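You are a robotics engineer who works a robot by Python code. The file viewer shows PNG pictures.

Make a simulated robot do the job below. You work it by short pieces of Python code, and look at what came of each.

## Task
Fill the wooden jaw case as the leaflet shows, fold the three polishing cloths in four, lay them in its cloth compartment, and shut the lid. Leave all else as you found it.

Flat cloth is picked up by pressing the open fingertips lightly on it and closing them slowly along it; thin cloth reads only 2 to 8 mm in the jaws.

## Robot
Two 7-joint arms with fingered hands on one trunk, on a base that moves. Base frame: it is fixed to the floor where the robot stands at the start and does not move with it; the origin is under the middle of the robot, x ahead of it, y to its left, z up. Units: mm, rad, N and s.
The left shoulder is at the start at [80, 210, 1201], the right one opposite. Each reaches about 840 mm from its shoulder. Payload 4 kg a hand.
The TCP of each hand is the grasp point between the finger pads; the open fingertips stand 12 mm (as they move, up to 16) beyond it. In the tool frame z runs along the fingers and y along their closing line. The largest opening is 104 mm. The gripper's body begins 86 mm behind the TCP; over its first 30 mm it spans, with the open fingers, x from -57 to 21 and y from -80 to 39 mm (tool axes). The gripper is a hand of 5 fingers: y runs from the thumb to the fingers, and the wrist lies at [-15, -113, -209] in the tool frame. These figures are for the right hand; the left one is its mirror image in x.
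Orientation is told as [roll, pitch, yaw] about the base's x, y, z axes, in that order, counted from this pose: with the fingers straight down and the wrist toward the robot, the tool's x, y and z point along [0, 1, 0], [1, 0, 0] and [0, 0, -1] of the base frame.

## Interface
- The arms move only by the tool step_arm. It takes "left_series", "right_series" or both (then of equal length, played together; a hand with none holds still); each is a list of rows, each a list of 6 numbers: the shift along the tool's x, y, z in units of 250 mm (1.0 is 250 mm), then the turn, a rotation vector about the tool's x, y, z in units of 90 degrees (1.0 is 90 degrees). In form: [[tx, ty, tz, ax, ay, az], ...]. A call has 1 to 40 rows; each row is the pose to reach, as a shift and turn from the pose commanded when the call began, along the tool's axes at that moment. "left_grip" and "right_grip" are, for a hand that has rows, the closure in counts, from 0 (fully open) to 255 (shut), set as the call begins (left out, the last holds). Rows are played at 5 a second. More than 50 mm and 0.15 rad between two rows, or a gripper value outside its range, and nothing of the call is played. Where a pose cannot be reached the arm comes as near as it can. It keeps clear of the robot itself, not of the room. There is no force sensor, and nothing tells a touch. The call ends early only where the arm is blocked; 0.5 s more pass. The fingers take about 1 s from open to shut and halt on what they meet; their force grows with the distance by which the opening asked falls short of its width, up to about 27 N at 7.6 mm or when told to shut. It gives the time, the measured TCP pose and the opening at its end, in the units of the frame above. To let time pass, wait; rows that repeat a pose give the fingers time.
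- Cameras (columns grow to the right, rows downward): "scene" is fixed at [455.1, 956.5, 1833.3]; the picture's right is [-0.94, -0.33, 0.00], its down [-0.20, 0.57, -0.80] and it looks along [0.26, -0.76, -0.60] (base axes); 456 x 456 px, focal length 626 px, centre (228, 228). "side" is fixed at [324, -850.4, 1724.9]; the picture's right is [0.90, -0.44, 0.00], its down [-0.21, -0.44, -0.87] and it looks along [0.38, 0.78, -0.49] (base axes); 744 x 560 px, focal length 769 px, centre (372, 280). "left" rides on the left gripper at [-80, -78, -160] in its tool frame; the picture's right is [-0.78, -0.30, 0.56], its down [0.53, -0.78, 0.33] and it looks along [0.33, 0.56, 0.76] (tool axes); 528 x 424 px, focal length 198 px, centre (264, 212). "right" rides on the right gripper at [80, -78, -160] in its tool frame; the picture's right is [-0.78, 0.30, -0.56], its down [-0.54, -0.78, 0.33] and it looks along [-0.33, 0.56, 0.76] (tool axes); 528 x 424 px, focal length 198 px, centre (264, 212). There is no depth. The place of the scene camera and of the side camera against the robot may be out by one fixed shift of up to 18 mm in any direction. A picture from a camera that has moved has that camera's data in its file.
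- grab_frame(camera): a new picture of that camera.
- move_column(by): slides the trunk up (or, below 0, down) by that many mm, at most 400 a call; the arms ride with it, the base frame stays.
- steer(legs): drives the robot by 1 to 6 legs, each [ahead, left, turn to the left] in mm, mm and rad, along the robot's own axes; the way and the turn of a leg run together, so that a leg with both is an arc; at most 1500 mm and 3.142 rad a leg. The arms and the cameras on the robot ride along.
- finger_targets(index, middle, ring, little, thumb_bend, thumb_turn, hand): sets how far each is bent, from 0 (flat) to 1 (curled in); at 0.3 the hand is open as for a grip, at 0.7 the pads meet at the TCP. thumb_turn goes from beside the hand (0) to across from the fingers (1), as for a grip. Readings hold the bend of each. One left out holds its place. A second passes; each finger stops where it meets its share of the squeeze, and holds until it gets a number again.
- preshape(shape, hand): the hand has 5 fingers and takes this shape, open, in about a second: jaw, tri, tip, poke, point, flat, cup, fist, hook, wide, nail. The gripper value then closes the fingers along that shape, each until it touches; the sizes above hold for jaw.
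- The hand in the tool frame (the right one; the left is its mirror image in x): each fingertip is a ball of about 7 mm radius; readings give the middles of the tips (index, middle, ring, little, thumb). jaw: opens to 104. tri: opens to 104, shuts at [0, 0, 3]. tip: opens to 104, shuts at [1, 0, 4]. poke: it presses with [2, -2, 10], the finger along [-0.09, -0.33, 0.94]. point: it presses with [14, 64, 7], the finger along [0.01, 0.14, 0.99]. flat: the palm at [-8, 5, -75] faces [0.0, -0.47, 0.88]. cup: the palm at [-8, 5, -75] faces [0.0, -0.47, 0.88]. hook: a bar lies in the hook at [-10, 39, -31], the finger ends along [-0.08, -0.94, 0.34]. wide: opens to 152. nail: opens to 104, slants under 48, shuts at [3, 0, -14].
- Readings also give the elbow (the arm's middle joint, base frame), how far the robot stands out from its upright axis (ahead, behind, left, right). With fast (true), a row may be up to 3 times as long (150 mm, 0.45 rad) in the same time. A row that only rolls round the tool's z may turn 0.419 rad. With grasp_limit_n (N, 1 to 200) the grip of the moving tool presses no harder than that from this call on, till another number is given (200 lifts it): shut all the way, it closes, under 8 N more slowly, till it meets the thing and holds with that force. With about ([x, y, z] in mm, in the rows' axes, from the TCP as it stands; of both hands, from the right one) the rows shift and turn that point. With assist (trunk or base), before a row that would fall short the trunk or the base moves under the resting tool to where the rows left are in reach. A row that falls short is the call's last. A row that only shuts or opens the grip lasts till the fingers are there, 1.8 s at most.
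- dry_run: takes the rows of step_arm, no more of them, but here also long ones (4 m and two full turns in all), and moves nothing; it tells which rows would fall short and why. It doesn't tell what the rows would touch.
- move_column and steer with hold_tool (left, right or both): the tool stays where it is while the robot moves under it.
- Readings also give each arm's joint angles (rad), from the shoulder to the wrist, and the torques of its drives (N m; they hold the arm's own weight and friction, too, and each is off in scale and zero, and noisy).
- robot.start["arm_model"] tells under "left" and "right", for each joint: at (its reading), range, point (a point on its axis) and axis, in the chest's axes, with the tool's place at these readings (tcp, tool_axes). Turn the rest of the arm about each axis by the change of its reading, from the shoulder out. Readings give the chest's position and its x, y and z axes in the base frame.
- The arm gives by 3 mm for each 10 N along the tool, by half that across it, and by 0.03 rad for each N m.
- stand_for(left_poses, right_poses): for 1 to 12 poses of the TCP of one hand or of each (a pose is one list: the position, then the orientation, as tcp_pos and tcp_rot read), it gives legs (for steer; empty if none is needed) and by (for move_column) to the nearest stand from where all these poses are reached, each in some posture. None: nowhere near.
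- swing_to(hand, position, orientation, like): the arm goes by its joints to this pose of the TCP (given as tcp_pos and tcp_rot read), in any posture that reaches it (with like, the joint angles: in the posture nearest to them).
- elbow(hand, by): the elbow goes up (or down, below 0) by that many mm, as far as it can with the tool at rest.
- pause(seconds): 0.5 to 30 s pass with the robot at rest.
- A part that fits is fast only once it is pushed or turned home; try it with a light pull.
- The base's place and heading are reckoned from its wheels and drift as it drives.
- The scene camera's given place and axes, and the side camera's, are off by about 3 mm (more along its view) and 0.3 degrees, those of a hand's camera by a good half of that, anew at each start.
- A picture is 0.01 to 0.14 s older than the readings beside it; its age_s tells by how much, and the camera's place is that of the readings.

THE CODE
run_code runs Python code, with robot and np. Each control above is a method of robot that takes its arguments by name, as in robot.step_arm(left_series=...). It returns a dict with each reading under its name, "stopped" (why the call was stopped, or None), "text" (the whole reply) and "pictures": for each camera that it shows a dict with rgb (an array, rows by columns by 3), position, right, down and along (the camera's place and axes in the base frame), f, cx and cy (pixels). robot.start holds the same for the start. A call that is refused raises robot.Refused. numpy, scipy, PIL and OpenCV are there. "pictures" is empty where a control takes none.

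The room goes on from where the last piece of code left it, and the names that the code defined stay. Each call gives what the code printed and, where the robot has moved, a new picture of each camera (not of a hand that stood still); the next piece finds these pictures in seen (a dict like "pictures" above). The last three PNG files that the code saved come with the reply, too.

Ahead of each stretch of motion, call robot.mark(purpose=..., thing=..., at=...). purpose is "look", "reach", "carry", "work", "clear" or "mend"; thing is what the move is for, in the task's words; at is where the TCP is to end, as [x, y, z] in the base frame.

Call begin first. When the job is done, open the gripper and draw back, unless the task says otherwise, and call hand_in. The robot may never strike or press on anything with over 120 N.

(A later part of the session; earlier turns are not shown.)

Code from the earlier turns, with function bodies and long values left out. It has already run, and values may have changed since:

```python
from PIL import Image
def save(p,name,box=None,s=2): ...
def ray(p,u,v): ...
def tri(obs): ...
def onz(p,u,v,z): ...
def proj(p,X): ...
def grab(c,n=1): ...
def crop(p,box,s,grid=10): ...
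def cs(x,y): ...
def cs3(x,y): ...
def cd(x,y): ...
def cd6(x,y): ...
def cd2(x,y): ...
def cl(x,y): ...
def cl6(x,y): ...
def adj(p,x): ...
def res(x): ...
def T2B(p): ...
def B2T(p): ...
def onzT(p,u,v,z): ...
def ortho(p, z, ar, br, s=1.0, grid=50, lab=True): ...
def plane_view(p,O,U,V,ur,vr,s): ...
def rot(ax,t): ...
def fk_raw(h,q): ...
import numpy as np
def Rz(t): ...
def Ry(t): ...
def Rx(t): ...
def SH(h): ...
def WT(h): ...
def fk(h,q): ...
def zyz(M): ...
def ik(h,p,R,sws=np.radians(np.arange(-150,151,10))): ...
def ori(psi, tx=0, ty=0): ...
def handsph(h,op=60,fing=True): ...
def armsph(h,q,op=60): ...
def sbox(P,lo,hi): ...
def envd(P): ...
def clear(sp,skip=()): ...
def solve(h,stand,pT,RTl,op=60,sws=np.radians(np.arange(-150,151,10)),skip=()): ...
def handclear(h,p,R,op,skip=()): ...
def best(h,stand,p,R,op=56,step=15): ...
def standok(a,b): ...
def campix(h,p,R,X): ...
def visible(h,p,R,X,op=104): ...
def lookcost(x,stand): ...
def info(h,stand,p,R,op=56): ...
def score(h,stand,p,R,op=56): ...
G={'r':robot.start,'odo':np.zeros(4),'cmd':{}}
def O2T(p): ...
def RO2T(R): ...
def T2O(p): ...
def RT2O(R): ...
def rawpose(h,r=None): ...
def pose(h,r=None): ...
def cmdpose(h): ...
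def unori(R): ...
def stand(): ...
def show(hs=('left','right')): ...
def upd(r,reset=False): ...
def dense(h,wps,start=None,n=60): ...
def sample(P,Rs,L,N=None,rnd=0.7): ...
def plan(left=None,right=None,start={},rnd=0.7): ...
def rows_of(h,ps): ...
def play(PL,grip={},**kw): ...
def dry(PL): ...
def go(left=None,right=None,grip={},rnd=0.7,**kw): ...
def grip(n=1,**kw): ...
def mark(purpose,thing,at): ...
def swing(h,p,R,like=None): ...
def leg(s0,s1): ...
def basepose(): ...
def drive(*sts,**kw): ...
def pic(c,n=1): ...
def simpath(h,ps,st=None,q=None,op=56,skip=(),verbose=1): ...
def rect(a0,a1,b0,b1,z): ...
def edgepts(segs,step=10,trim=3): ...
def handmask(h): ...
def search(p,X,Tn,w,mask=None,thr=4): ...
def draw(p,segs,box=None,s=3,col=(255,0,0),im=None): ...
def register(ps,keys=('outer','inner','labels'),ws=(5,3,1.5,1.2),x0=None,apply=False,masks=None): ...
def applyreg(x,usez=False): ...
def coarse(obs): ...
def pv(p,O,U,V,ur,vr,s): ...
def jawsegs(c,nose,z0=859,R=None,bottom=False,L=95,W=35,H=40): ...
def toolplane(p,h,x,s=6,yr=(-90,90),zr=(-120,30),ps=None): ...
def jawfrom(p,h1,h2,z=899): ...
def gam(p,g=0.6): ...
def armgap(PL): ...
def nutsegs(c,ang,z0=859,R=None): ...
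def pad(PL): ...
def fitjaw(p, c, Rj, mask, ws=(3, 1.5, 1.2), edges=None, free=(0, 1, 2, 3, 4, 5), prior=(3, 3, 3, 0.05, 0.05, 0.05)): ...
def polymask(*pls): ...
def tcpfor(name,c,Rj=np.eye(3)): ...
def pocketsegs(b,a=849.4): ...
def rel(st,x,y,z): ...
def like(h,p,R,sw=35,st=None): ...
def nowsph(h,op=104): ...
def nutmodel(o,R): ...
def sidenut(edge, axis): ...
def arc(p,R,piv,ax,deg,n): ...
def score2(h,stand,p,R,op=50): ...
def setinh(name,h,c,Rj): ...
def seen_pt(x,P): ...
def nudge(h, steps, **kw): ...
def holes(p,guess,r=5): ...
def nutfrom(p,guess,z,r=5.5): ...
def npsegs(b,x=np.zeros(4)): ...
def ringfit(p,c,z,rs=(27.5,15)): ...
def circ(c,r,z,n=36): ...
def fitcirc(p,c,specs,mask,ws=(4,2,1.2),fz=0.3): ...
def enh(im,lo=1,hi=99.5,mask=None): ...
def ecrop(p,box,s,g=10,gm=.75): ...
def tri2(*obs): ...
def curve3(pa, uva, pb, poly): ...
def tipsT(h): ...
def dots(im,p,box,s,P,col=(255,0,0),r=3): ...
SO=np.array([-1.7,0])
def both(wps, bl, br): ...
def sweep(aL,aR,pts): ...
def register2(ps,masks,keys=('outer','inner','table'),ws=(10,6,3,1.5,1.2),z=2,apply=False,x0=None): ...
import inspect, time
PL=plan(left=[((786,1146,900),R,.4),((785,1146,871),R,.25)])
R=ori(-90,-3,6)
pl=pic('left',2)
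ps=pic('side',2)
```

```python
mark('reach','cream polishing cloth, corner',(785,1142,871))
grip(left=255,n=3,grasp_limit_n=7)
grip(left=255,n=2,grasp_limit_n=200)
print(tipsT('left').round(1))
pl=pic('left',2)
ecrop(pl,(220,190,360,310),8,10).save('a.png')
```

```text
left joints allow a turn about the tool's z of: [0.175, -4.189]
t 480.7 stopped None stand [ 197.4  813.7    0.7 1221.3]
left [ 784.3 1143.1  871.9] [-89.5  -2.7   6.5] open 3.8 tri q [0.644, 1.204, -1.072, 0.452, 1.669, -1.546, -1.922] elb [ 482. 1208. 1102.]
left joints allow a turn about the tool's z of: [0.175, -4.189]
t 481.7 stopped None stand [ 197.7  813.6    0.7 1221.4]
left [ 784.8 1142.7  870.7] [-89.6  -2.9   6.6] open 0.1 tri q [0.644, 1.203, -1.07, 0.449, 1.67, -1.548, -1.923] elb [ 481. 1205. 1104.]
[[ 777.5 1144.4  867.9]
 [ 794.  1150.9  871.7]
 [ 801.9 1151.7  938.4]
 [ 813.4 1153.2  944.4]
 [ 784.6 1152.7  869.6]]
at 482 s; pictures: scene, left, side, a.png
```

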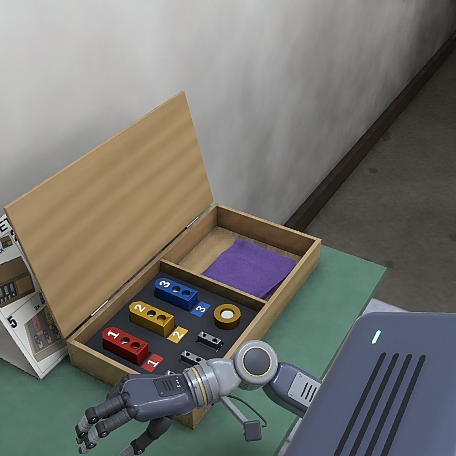

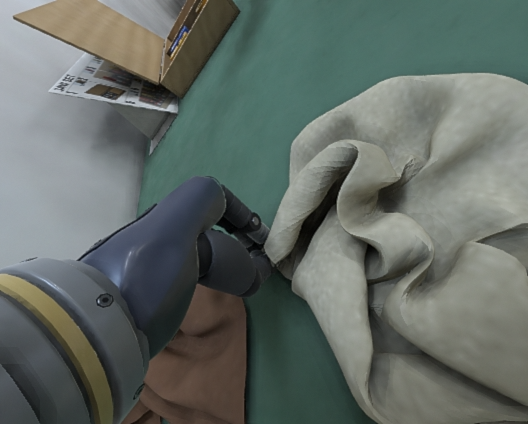

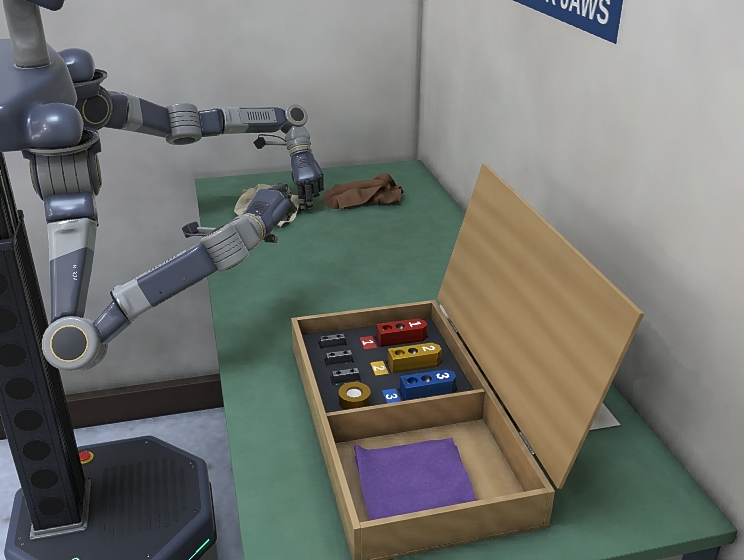

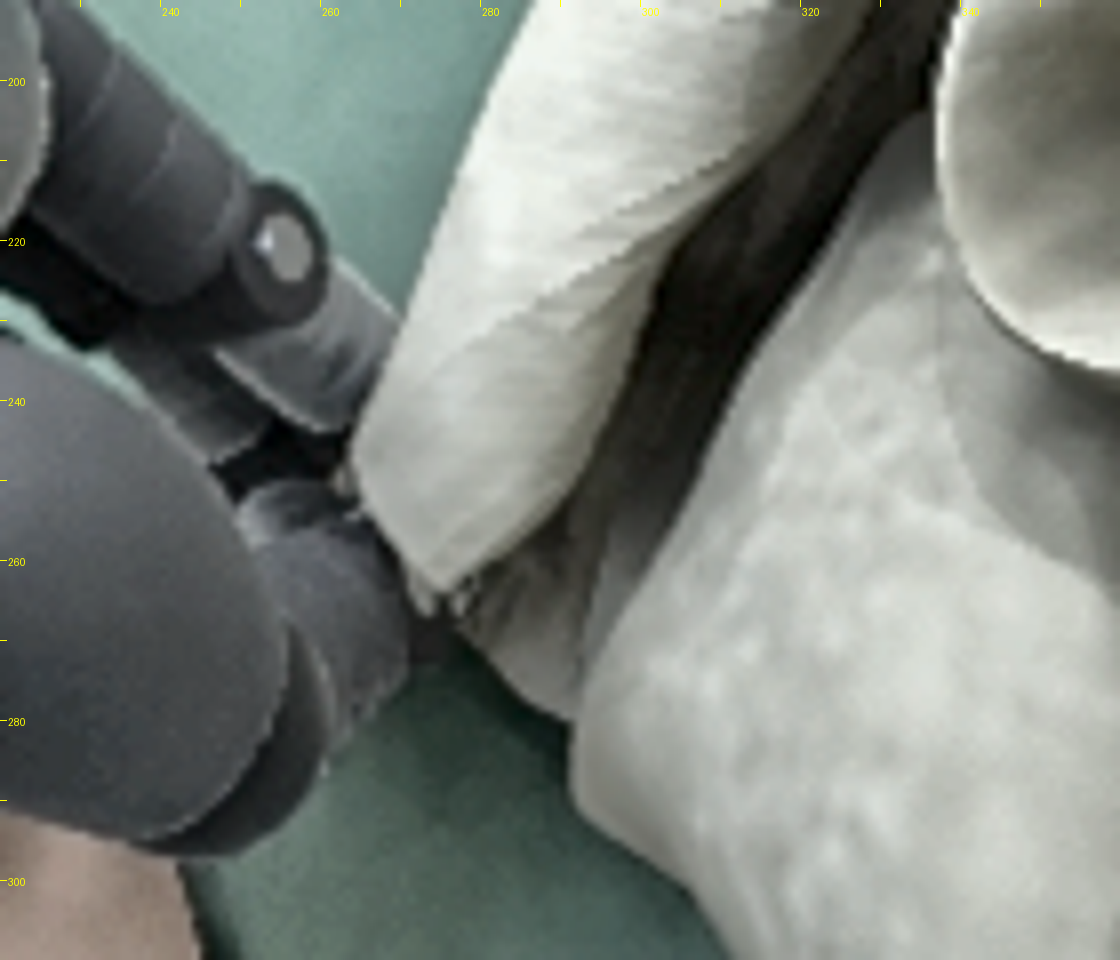

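```python
mark('carry','cream polishing cloth',(730,840,1330))
R=ori(-90,-3,6)
go(left=[((785,1142,876),R,.06),((784,1140,895),R,.2),((772,1100,990),ori(-85,-8,4),.6)])
pl=pic('left',2);ps=pic('side',2)
Image.fromarray(gam(pl,.75)['rgb']).resize((1056,848),Image.BICUBIC).save('a.png')
ecrop(ps,(200,100,400,260),6,10).save('b.png')
```

```text
left joints allow a turn about the tool's z of: [0.698, -4.363]
t 484.2 stopped None stand [ 198.1  813.7    0.7 1220.1]
left [ 771.5 1100.   990.8] [-84.5  -8.2   4.4] open 0.1 tri q [0.763, 1.262, -1.002, 0.838, 1.744, -1.635, -1.494] elb [ 465. 1232. 1119.]
at 484 s; pictures: scene, left, side, a.png, b.png
```

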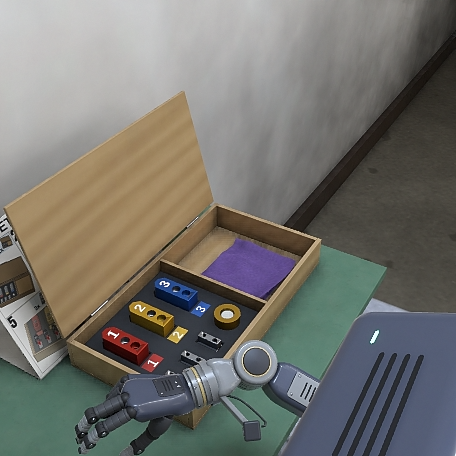

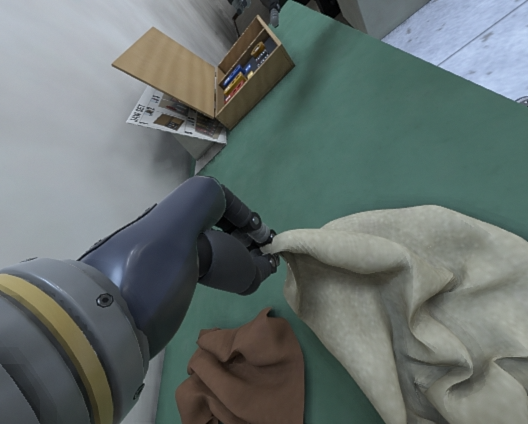

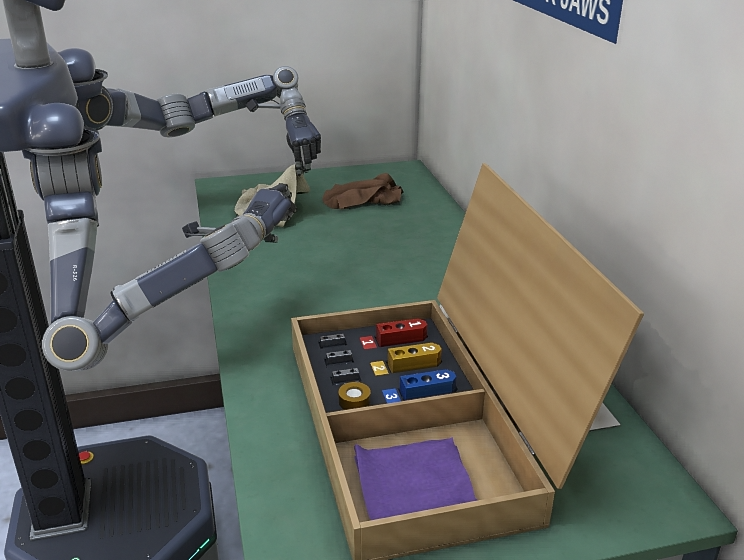

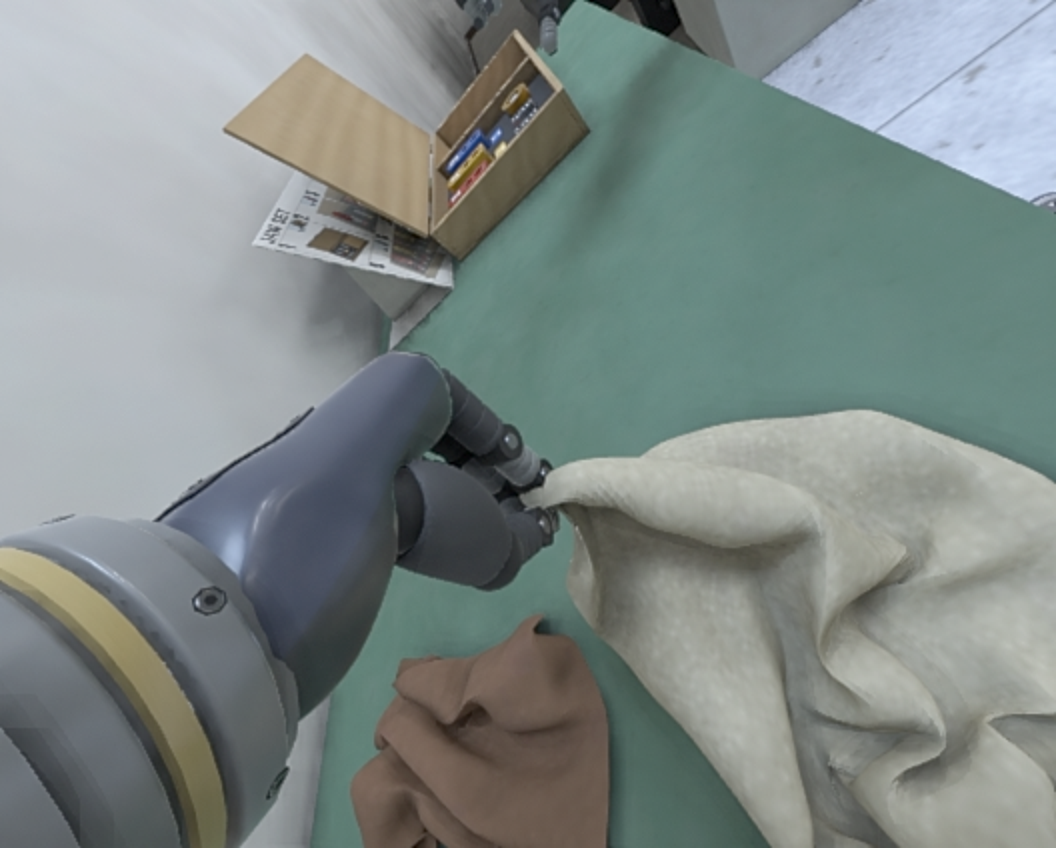

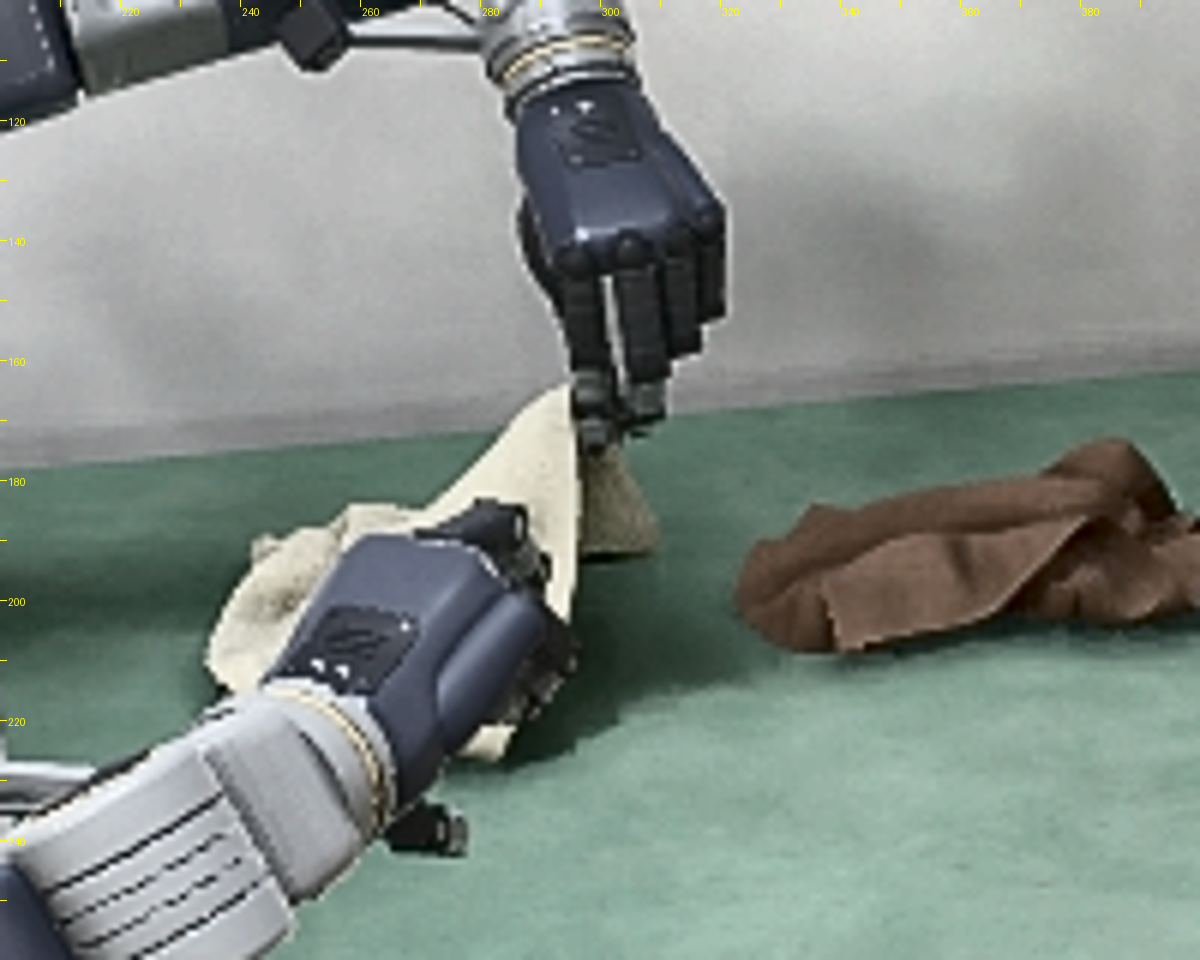

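```python
PL=plan(left=[((750,1050,1150),ori(-72,-20,2),.9),((735,950,1300),ori(-55,-32),.8),((730,860,1335),ori(-45,-35),.6)])
print(dry(PL),armgap(PL));simpath('left',PL['left'],op=0)
play(PL)
pl=pic('left',2);ps=pic('side',3);pr=pic('right',3)
ecrop(ps,(220,30,400,280),5,10).save('a.png')
Image.fromarray(gam(pr,.75)['rgb']).resize((1056,848),Image.BICUBIC).save('b.png')
Image.fromarray(gam(pl,.75)['rgb']).resize((1056,848),Image.BICUBIC).save('c.png')
```

```text
['every row is in reach']
None [345, 335, 327, 323, 318, 312, 305, 298, 296, 297, 294, 284, 276, 266, 263]
left rows 15 clear (117.5, 'wall2', 35, 7) margin (0.32, 2, 14) end sw 78 [ 0.81  1.85 -0.98  1.62  1.68 -0.88  0.23]
left joints allow a turn about the tool's z of: [1.745, 0.0]
at 492 s; pictures: scene, left, side, a.png, b.png, c.png
```

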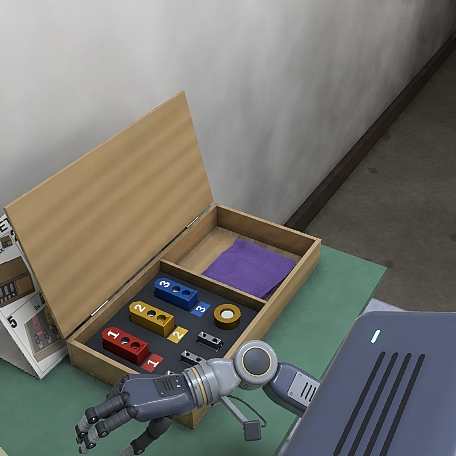

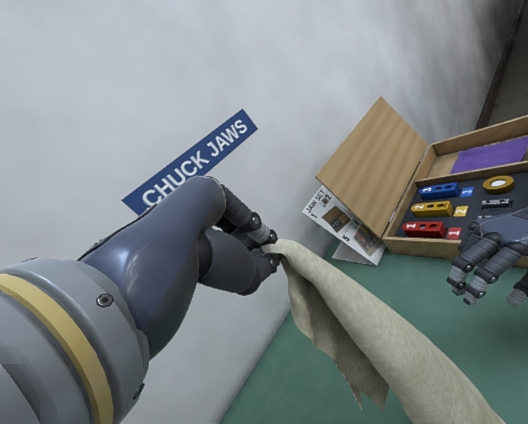

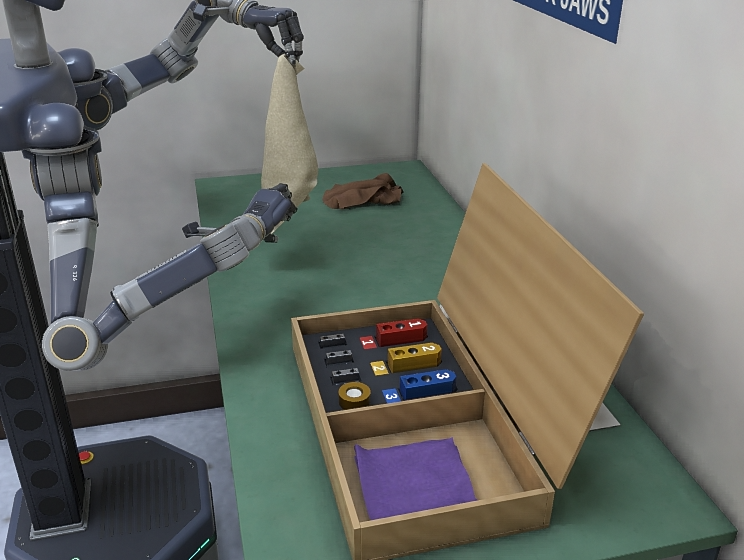

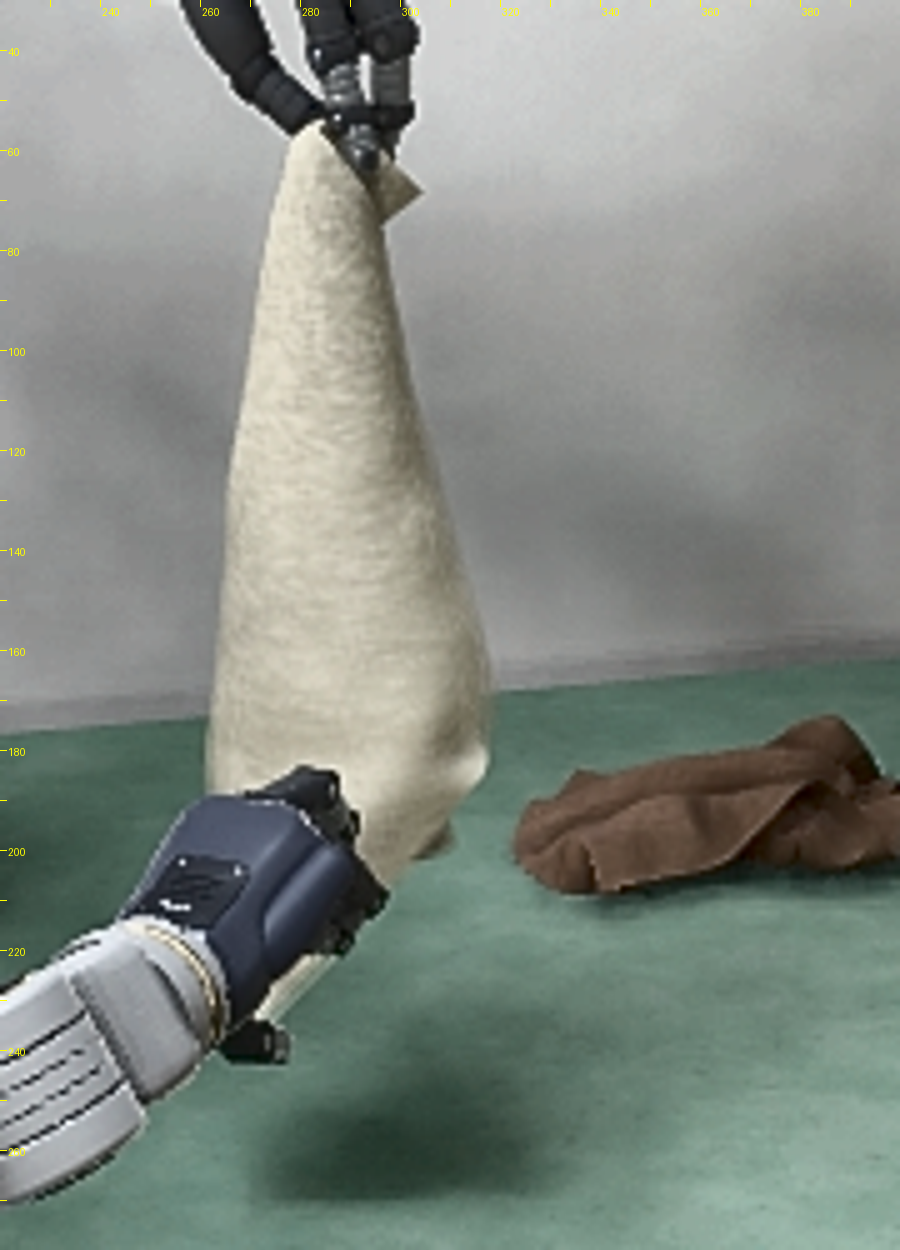

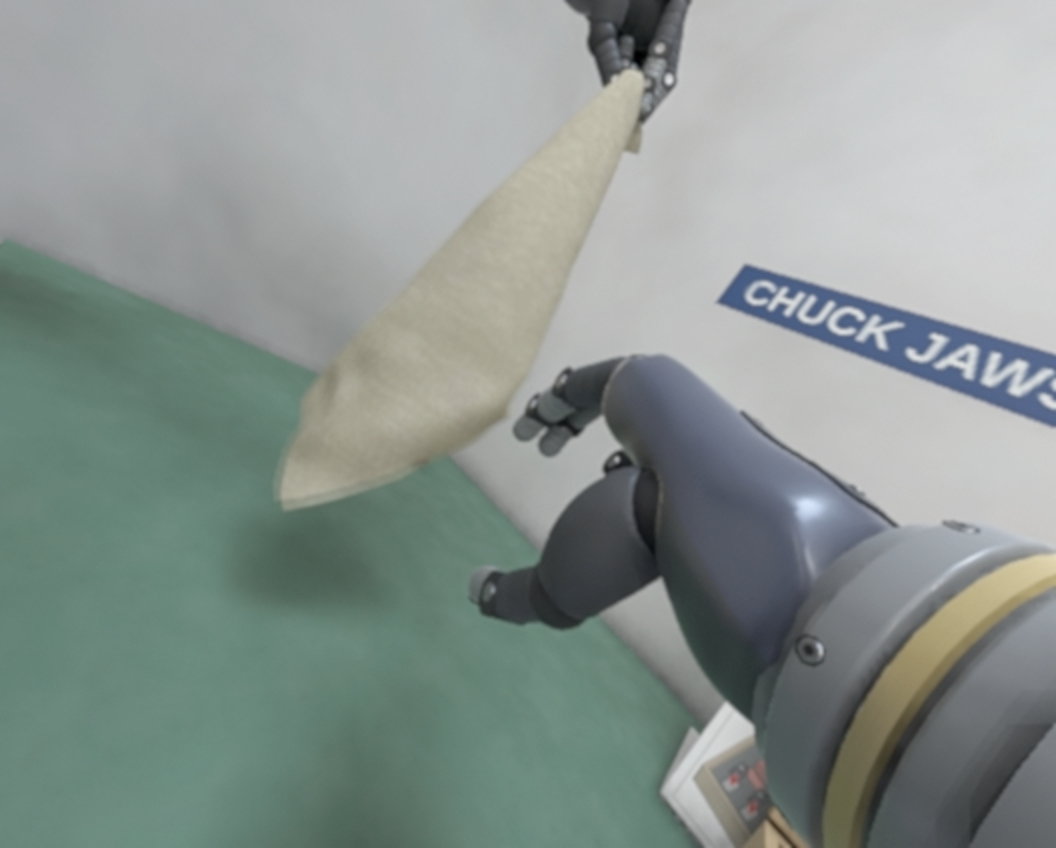

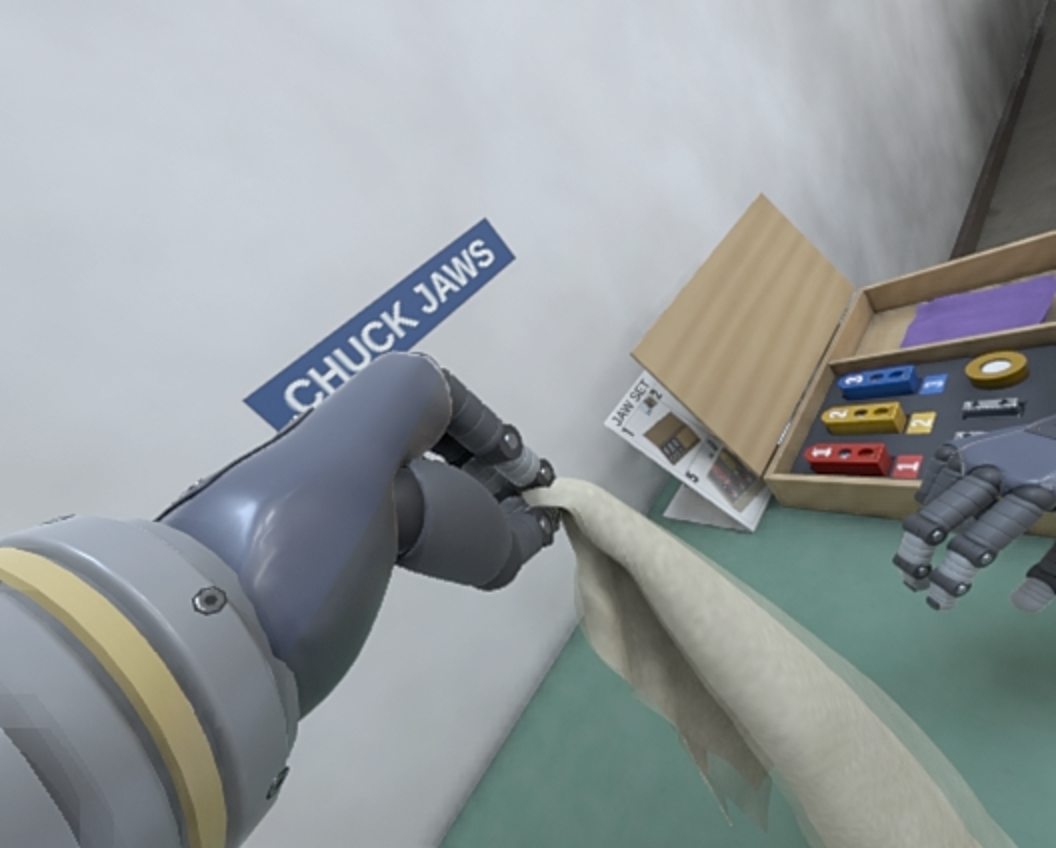

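```python
show()
pl=pic('left',1);ps=pic('side',3);pr=pic('right',3)
ecrop(ps,(220,30,400,280),5,10).save('a.png')
ecrop(pr,(110,10,370,290),4,10).save('b.png')
ecrop(pl,(240,200,528,424),4,10).save('c.png')
```

```text
t 488.0 stopped None stand [ 197.9  813.3    0.7 1220.4]
left [ 728.1  859.  1333.1] [-45.  -35.2   0.2] open 0.1 tri q [0.733, 1.738, -0.876, 1.637, 1.541, -1.007, 0.239] elb [ 481. 1237. 1259.]
right [ 656.9  690.3 1049.6] [ 54.7 -50.   -0.1] open 63.8 tri q [1.545, 0.62, -1.454, 1.95, 1.827, -0.874, -1.028] elb [262. 431. 975.]
at 492 s; pictures: a.png, b.png, c.png
```

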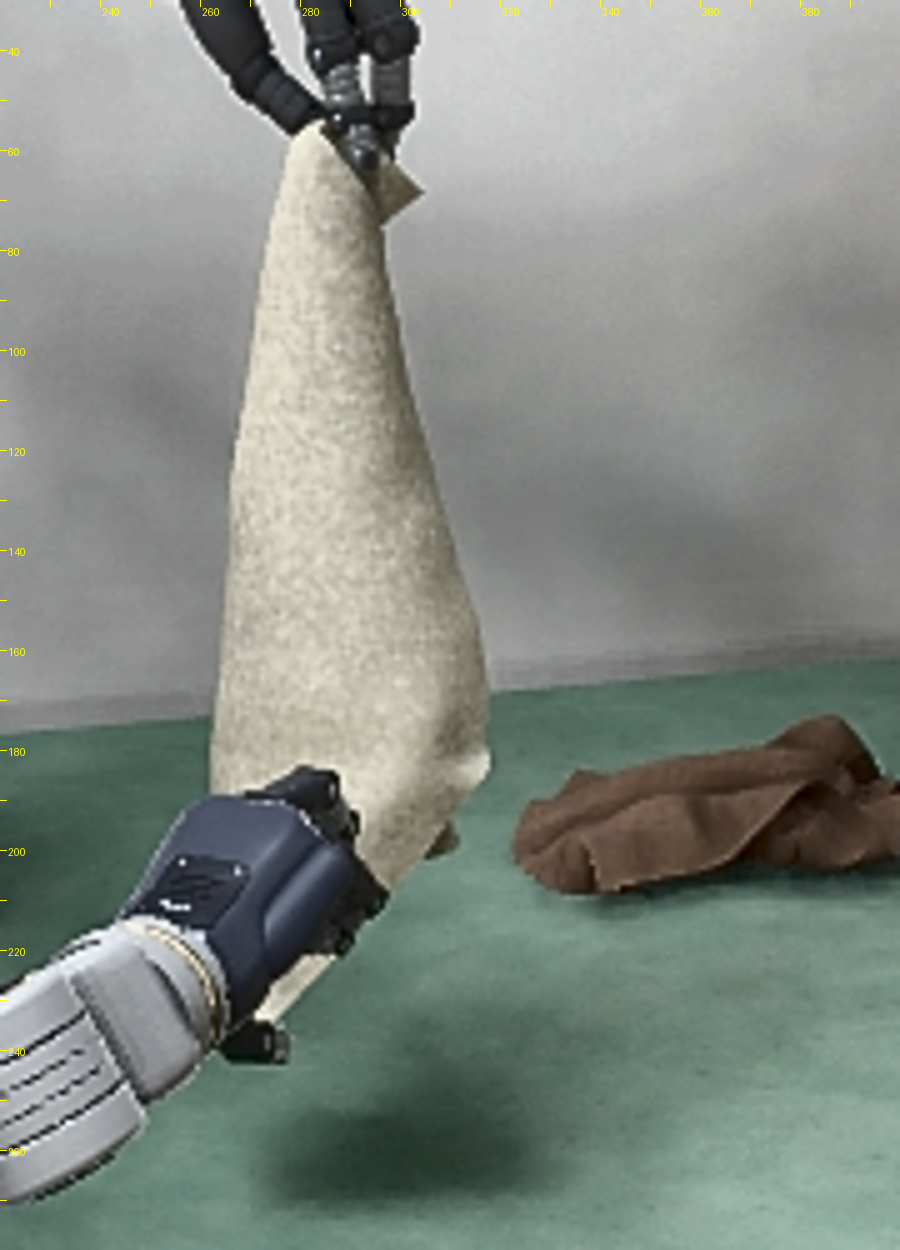

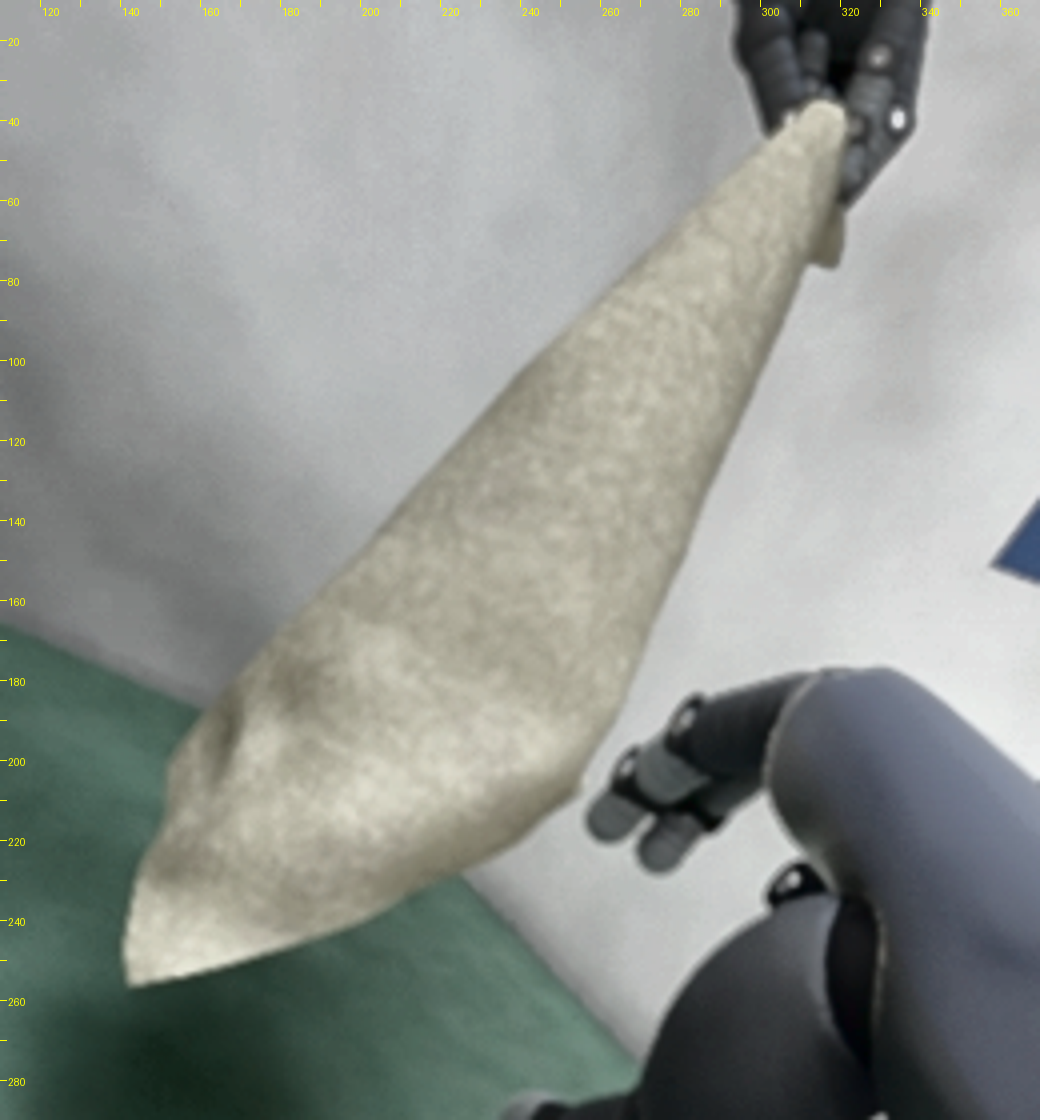

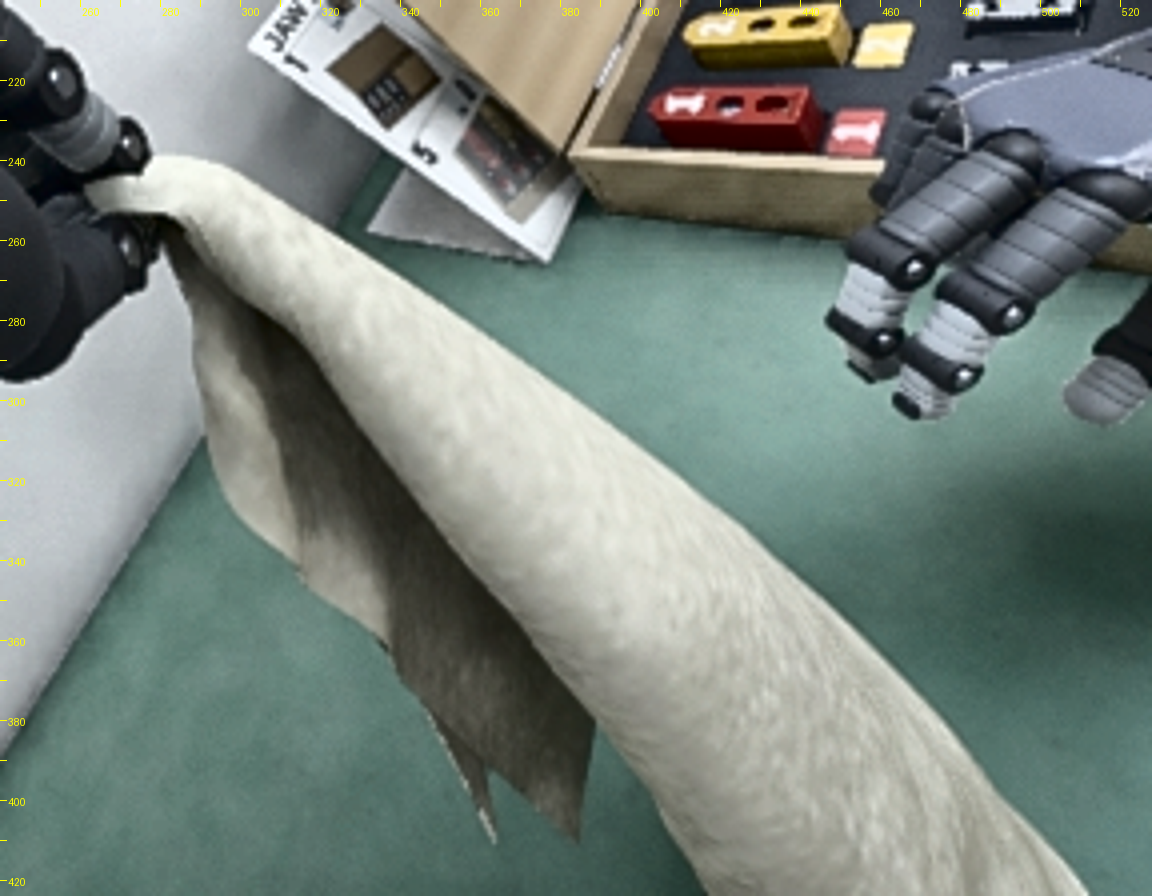

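```python
for z in (1060,1030,1000,970):
    print(z,onzT(pl,361,410,z),onzT(pl,383,410,z))
tri2((pl,361,410),(ps,311+SO,199))
tri2((pl,383,410),(ps,311+SO,199))
tri2((pl,383,410),(ps,306+SO,201))
tri2((pr,142,256),(ps,271+SO,236))
tri2((pr,254,207),(ps,317.5+SO,183))
tri2((pr,319,76),(ps,304.5+SO,68))
ecrop(ps,(280,150,340,230),14,10).save('a.png')
```

```text
1060 [ 748.3  914.1 1060. ] [ 724.9  896.7 1060. ]
1030 [ 764.   914.4 1030. ] [ 738.7  895.4 1030. ]
1000 [ 779.7  914.6 1000. ] [ 752.4  894.2 1000. ]
970 [795.4 914.8 970. ] [766.2 892.9 970. ]
Traceback (most recent call last):
  File "code179", line 3, in <module>
    tri2((pl,361,410),(ps,311+SO,199))
    ~~~~^^^^^^^^^^^^^^^^^^^^^^^^^^^^^^
  File "code123", line 5, in tri2
    d=np.array(p['along'])+(u-p['cx'])/p['f']*np.array(p['right'])+(v-p['cy'])/p['f']*np.array(p['down']);d/=np.linalg.norm(d);o=np.array(p['position'],float)
                           ~~~~~~~~~~~~~~~~~~^~~~~~~~~~~~~~~~~~~~~
ValueError: operands could not be broadcast together with shapes (2,) (3,)
at 492 s; pictures: none, as the robot has not moved
```

```python
print(SO)
def S(u,v): return (ps,u+SO[0],v+SO[1])
tri2((pl,361,410),S(311,199))
tri2((pl,383,410),S(311,199))
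tri2((pl,383,410),S(306,201))
tri2((pr,142,256),S(271,236))
tri2((pr,254,207),S(317.5,183))
tri2((pr,319,76),S(304.5,68))
ecrop(ps,(280,150,340,230),14,10).save('a.png')
ecrop(pl,(320,340,420,424),12,10).save('b.png')
```

```text
[-1.7  0. ]
[768.2 913.8 995.8] miss [12.1, 12.1]
[753.9 894.1 998.2] miss [0.6, 0.6]
[747.5 893.9 997.2] miss [5.7, 5.7]
[646.1 825.9 938.7] miss [7.3, 7.3]
[ 757.3  808.2 1070.1] miss [2.2, 2.2]
[ 745.   849.5 1315.2] miss [0.5, 0.5]
at 492 s; pictures: a.png, b.png
```

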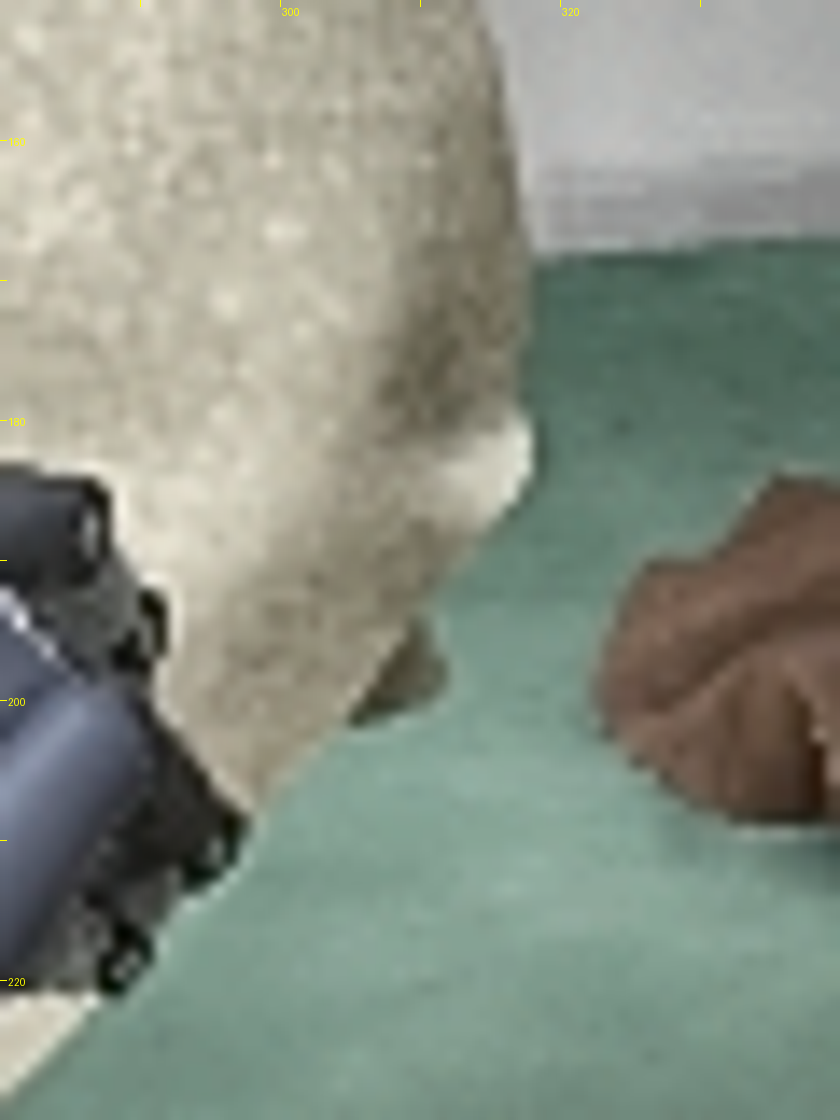

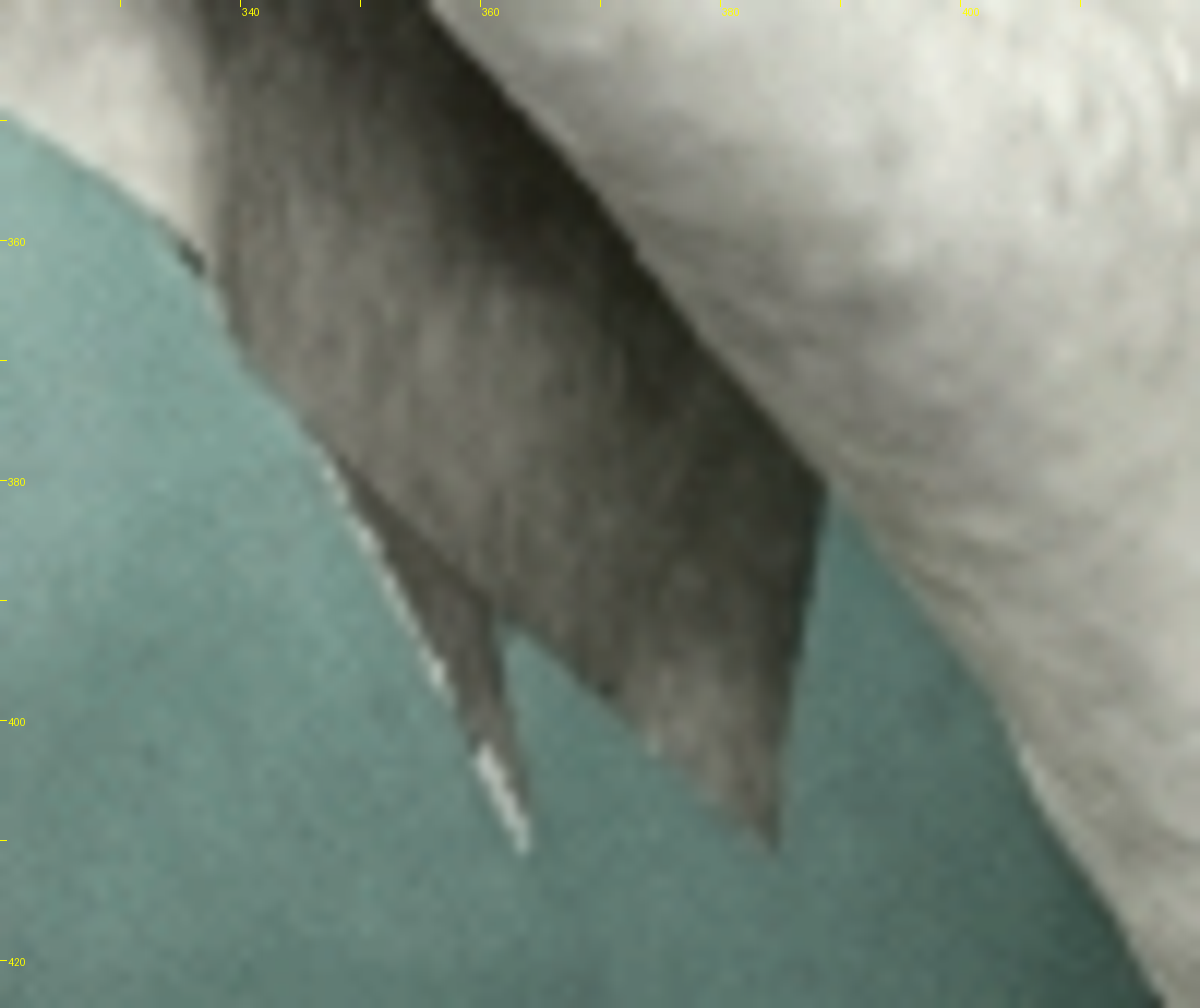

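```python
am=robot.start['arm_model']['left']
try:
    print([ (j['range']) for j in am['joints']])
except Exception as e: print(type(am), am.keys() if hasattr(am,'keys') else am)
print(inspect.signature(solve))
st=stand()
s=solve('left',st,np.array([728,859,1333.]),ori(-45,-35),0,np.radians([20,35,50]))
for x in s: print(x)
```

```text
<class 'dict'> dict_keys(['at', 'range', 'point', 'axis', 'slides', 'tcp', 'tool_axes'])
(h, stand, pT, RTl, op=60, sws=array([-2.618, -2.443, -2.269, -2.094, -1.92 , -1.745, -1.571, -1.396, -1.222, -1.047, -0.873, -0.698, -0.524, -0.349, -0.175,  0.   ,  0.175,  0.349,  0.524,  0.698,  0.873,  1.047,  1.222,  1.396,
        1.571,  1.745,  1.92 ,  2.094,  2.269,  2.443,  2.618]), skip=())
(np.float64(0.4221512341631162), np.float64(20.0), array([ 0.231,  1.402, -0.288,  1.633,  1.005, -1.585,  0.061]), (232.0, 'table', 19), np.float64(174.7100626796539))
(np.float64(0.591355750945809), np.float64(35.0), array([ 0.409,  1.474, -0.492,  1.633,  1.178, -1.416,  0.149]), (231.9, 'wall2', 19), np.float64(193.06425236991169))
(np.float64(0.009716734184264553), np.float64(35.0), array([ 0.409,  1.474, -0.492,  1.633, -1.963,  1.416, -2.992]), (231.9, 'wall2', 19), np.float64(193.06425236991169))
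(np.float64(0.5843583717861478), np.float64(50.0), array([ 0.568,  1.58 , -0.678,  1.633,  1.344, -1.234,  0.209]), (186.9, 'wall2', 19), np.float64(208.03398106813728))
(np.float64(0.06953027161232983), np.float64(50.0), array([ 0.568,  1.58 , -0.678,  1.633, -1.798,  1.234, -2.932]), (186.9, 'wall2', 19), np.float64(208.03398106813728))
at 492 s; pictures: none, as the robot has not moved
```

```python
print(am['range'])
res=[]
for psi in (-120,-135,-150,-165):
  best=[]
  for a in (580,640,700):
    for b in (850,920):
      for tx in (-45,-25,0,20):
        for ty in (0,25,50,75):
          so=[x for x in solve('left',st,np.array([a,b,1320.]),ori(psi,tx,ty),0,np.radians([35,55,75])) if x[2][5]<0.3 and x[2][1]>0.15]
          if so:
            x=max(so,key=lambda x:x[0]);best.append((round(float(x[0]),2),a,b,tx,ty,int(x[1]),x[2].round(2)))
  best.sort(key=lambda x:-x[0]);print(psi)
  for x in best[:6]:print('  ',x)
```

```text
[[-1.8675, 1.8675], [-1.15192, 2.16421], [-2.56563, 2.56563], [0.03491, 2.56563], [-2.86234, 2.86234], [-2.00713, 2.00713], [-3.00197, 3.00197]]
-120
   (0.75, 700, 850, 0, 75, 35, array([ 0.54,  1.32, -0.55,  1.75,  1.62, -1.25, -1.53]))
   (0.71, 700, 920, 0, 75, 35, array([ 0.74,  1.32, -0.55,  1.71,  1.84, -1.3 , -1.68]))
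   (0.68, 580, 850, -25, 75, 35, array([ 0.69,  1.26, -0.56,  1.86,  2.18, -1.29, -1.7 ]))
   (0.66, 640, 850, -25, 75, 35, array([ 0.61,  1.29, -0.58,  1.64,  2.16, -1.35, -1.84]))
   (0.66, 640, 920, 0, 75, 35, array([ 0.85,  1.31, -0.53,  1.91,  1.9 , -1.29, -1.54]))
   (0.63, 700, 920, 20, 75, 35, array([ 0.65,  1.34, -0.51,  1.94,  1.34, -1.36, -1.29]))
-135
   (0.7, 700, 850, 20, 75, 35, array([ 0.5 ,  1.34, -0.53,  1.81,  1.48, -1.31, -1.48]))
   (0.69, 640, 850, 0, 75, 35, array([ 0.61,  1.32, -0.55,  1.76,  1.96, -1.32, -1.69]))
   (0.69, 700, 920, 20, 75, 35, array([ 0.73,  1.34, -0.54,  1.77,  1.71, -1.31, -1.63]))
   (0.66, 700, 850, 0, 75, 35, array([ 0.53,  1.35, -0.56,  1.53,  1.94, -1.35, -1.86]))
   (0.62, 580, 920, 0, 75, 35, array([ 0.93,  1.31, -0.53,  1.89,  2.24, -1.36, -1.71]))
   (0.6, 580, 850, 0, 75, 35, array([ 0.69,  1.32, -0.51,  1.96,  1.99, -1.29, -1.53]))
-150
   (0.68, 640, 850, 20, 75, 35, array([ 0.6 ,  1.34, -0.53,  1.83,  1.84, -1.33, -1.64]))
   (0.67, 700, 850, 20, 75, 35, array([ 0.53,  1.36, -0.55,  1.61,  1.82, -1.34, -1.81]))
   (0.62, 640, 920, 20, 75, 35, array([ 0.82,  1.34, -0.54,  1.77,  2.06, -1.39, -1.8 ]))
   (0.61, 580, 920, 20, 75, 35, array([ 0.95,  1.34, -0.5 ,  1.95,  2.15, -1.35, -1.67]))
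   (0.59, 580, 850, 0, 75, 35, array([ 0.64,  1.32, -0.55,  1.76,  2.23, -1.41, -1.81]))
   (0.59, 700, 920, 20, 75, 35, array([ 0.71,  1.37, -0.55,  1.55,  2.  , -1.42, -1.93]))
-165
   (0.61, 580, 850, 20, 75, 35, array([ 0.65,  1.34, -0.53,  1.83,  2.14, -1.4 , -1.78]))
   (0.56, 640, 850, 20, 75, 35, array([ 0.57,  1.36, -0.55,  1.61,  2.1 , -1.45, -1.93]))
   (0.51, 580, 920, 20, 75, 35, array([ 0.87,  1.34, -0.54,  1.76,  2.34, -1.5 , -1.91]))
   (0.5, 700, 850, 20, 75, 35, array([ 0.49,  1.4 , -0.56,  1.37,  2.07, -1.5 , -2.09]))
   (0.45, 640, 920, 20, 75, 35, array([ 0.75,  1.37, -0.56,  1.55,  2.26, -1.56, -2.04]))
   (0.4, 580, 850, 0, 75, 35, array([ 0.54,  1.35, -0.56,  1.54,  2.39, -1.61, -2.  ]))
at 492 s; pictures: none, as the robot has not moved
```

```python
PL=plan(left=[((690,875,1335),ori(-98,-18,30),.7),((650,890,1335),ori(-150,12,62),.7)])
print(len(PL['left']),dry(PL),armgap(PL));simpath('left',PL['left'],op=0)
```

```text
['every row is in reach']
22 None [264, 266, 267, 266, 264, 263, 262, 261, 260, 259, 259, 259, 259, 260, 260, 261, 262, 263, 264, 265, 266, 266]
left rows 22 clear (151.6, 'wall2', 35, 0) margin (0.38, 6, 21) end sw 36 [ 0.6   1.54 -0.51  1.48  2.06 -1.63 -1.72]
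at 492 s; pictures: scene, side
```

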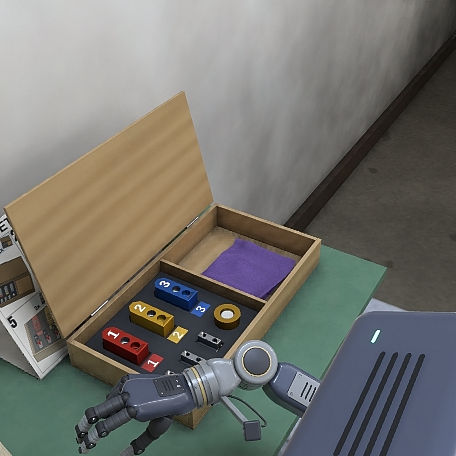

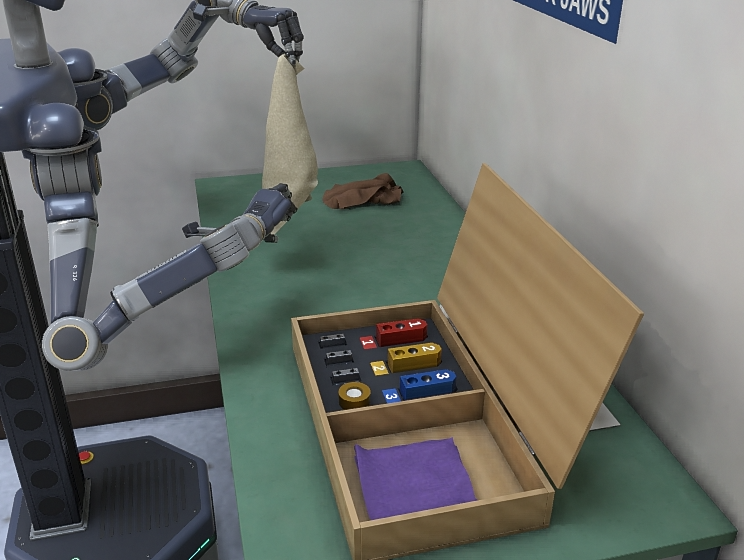

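```python
PL=plan(left=[((715,870,1335),ori(-98,-15,32),.7),((700,880,1335),ori(-150,18,65),.7)])
simpath('left',PL['left'],op=0)
mark('carry','cream polishing cloth, second corner to the right hand',(700,880,1335))
play(PL);show()
time.sleep(2)
ps=pic('side',3);pr=pic('right',3);pl=pic('left',1)
ecrop(ps,(220,30,400,280),5,10).save('a.png')
ecrop(pr,(90,10,370,290),4,10).save('b.png')
ecrop(pl,(200,100,528,424),3,20).save('c.png')
```

```text
left rows 22 clear (152.1, 'wall2', 35, 0) margin (0.4, 2, 11) end sw 42 [ 0.59  1.56 -0.6   1.42  1.99 -1.49 -1.81]
left joints allow a turn about the tool's z of: [1.047, -3.142]
t 497.2 stopped None stand [ 197.   811.4    0.7 1216.4]
left [ 699.3  880.  1335.5] [-149.9   18.5   65. ] open 0.1 tri q [0.574, 1.557, -0.567, 1.421, 1.957, -1.518, -1.798] elb [ 516. 1198. 1195.]
right [ 656.7  690.2 1049.7] [ 55.  -50.   -0.1] open 63.8 tri q [1.538, 0.628, -1.447, 1.955, 1.827, -0.871, -1.018] elb [264. 427. 974.]
at 500 s; pictures: scene, left, side, a.png, b.png, c.png
```

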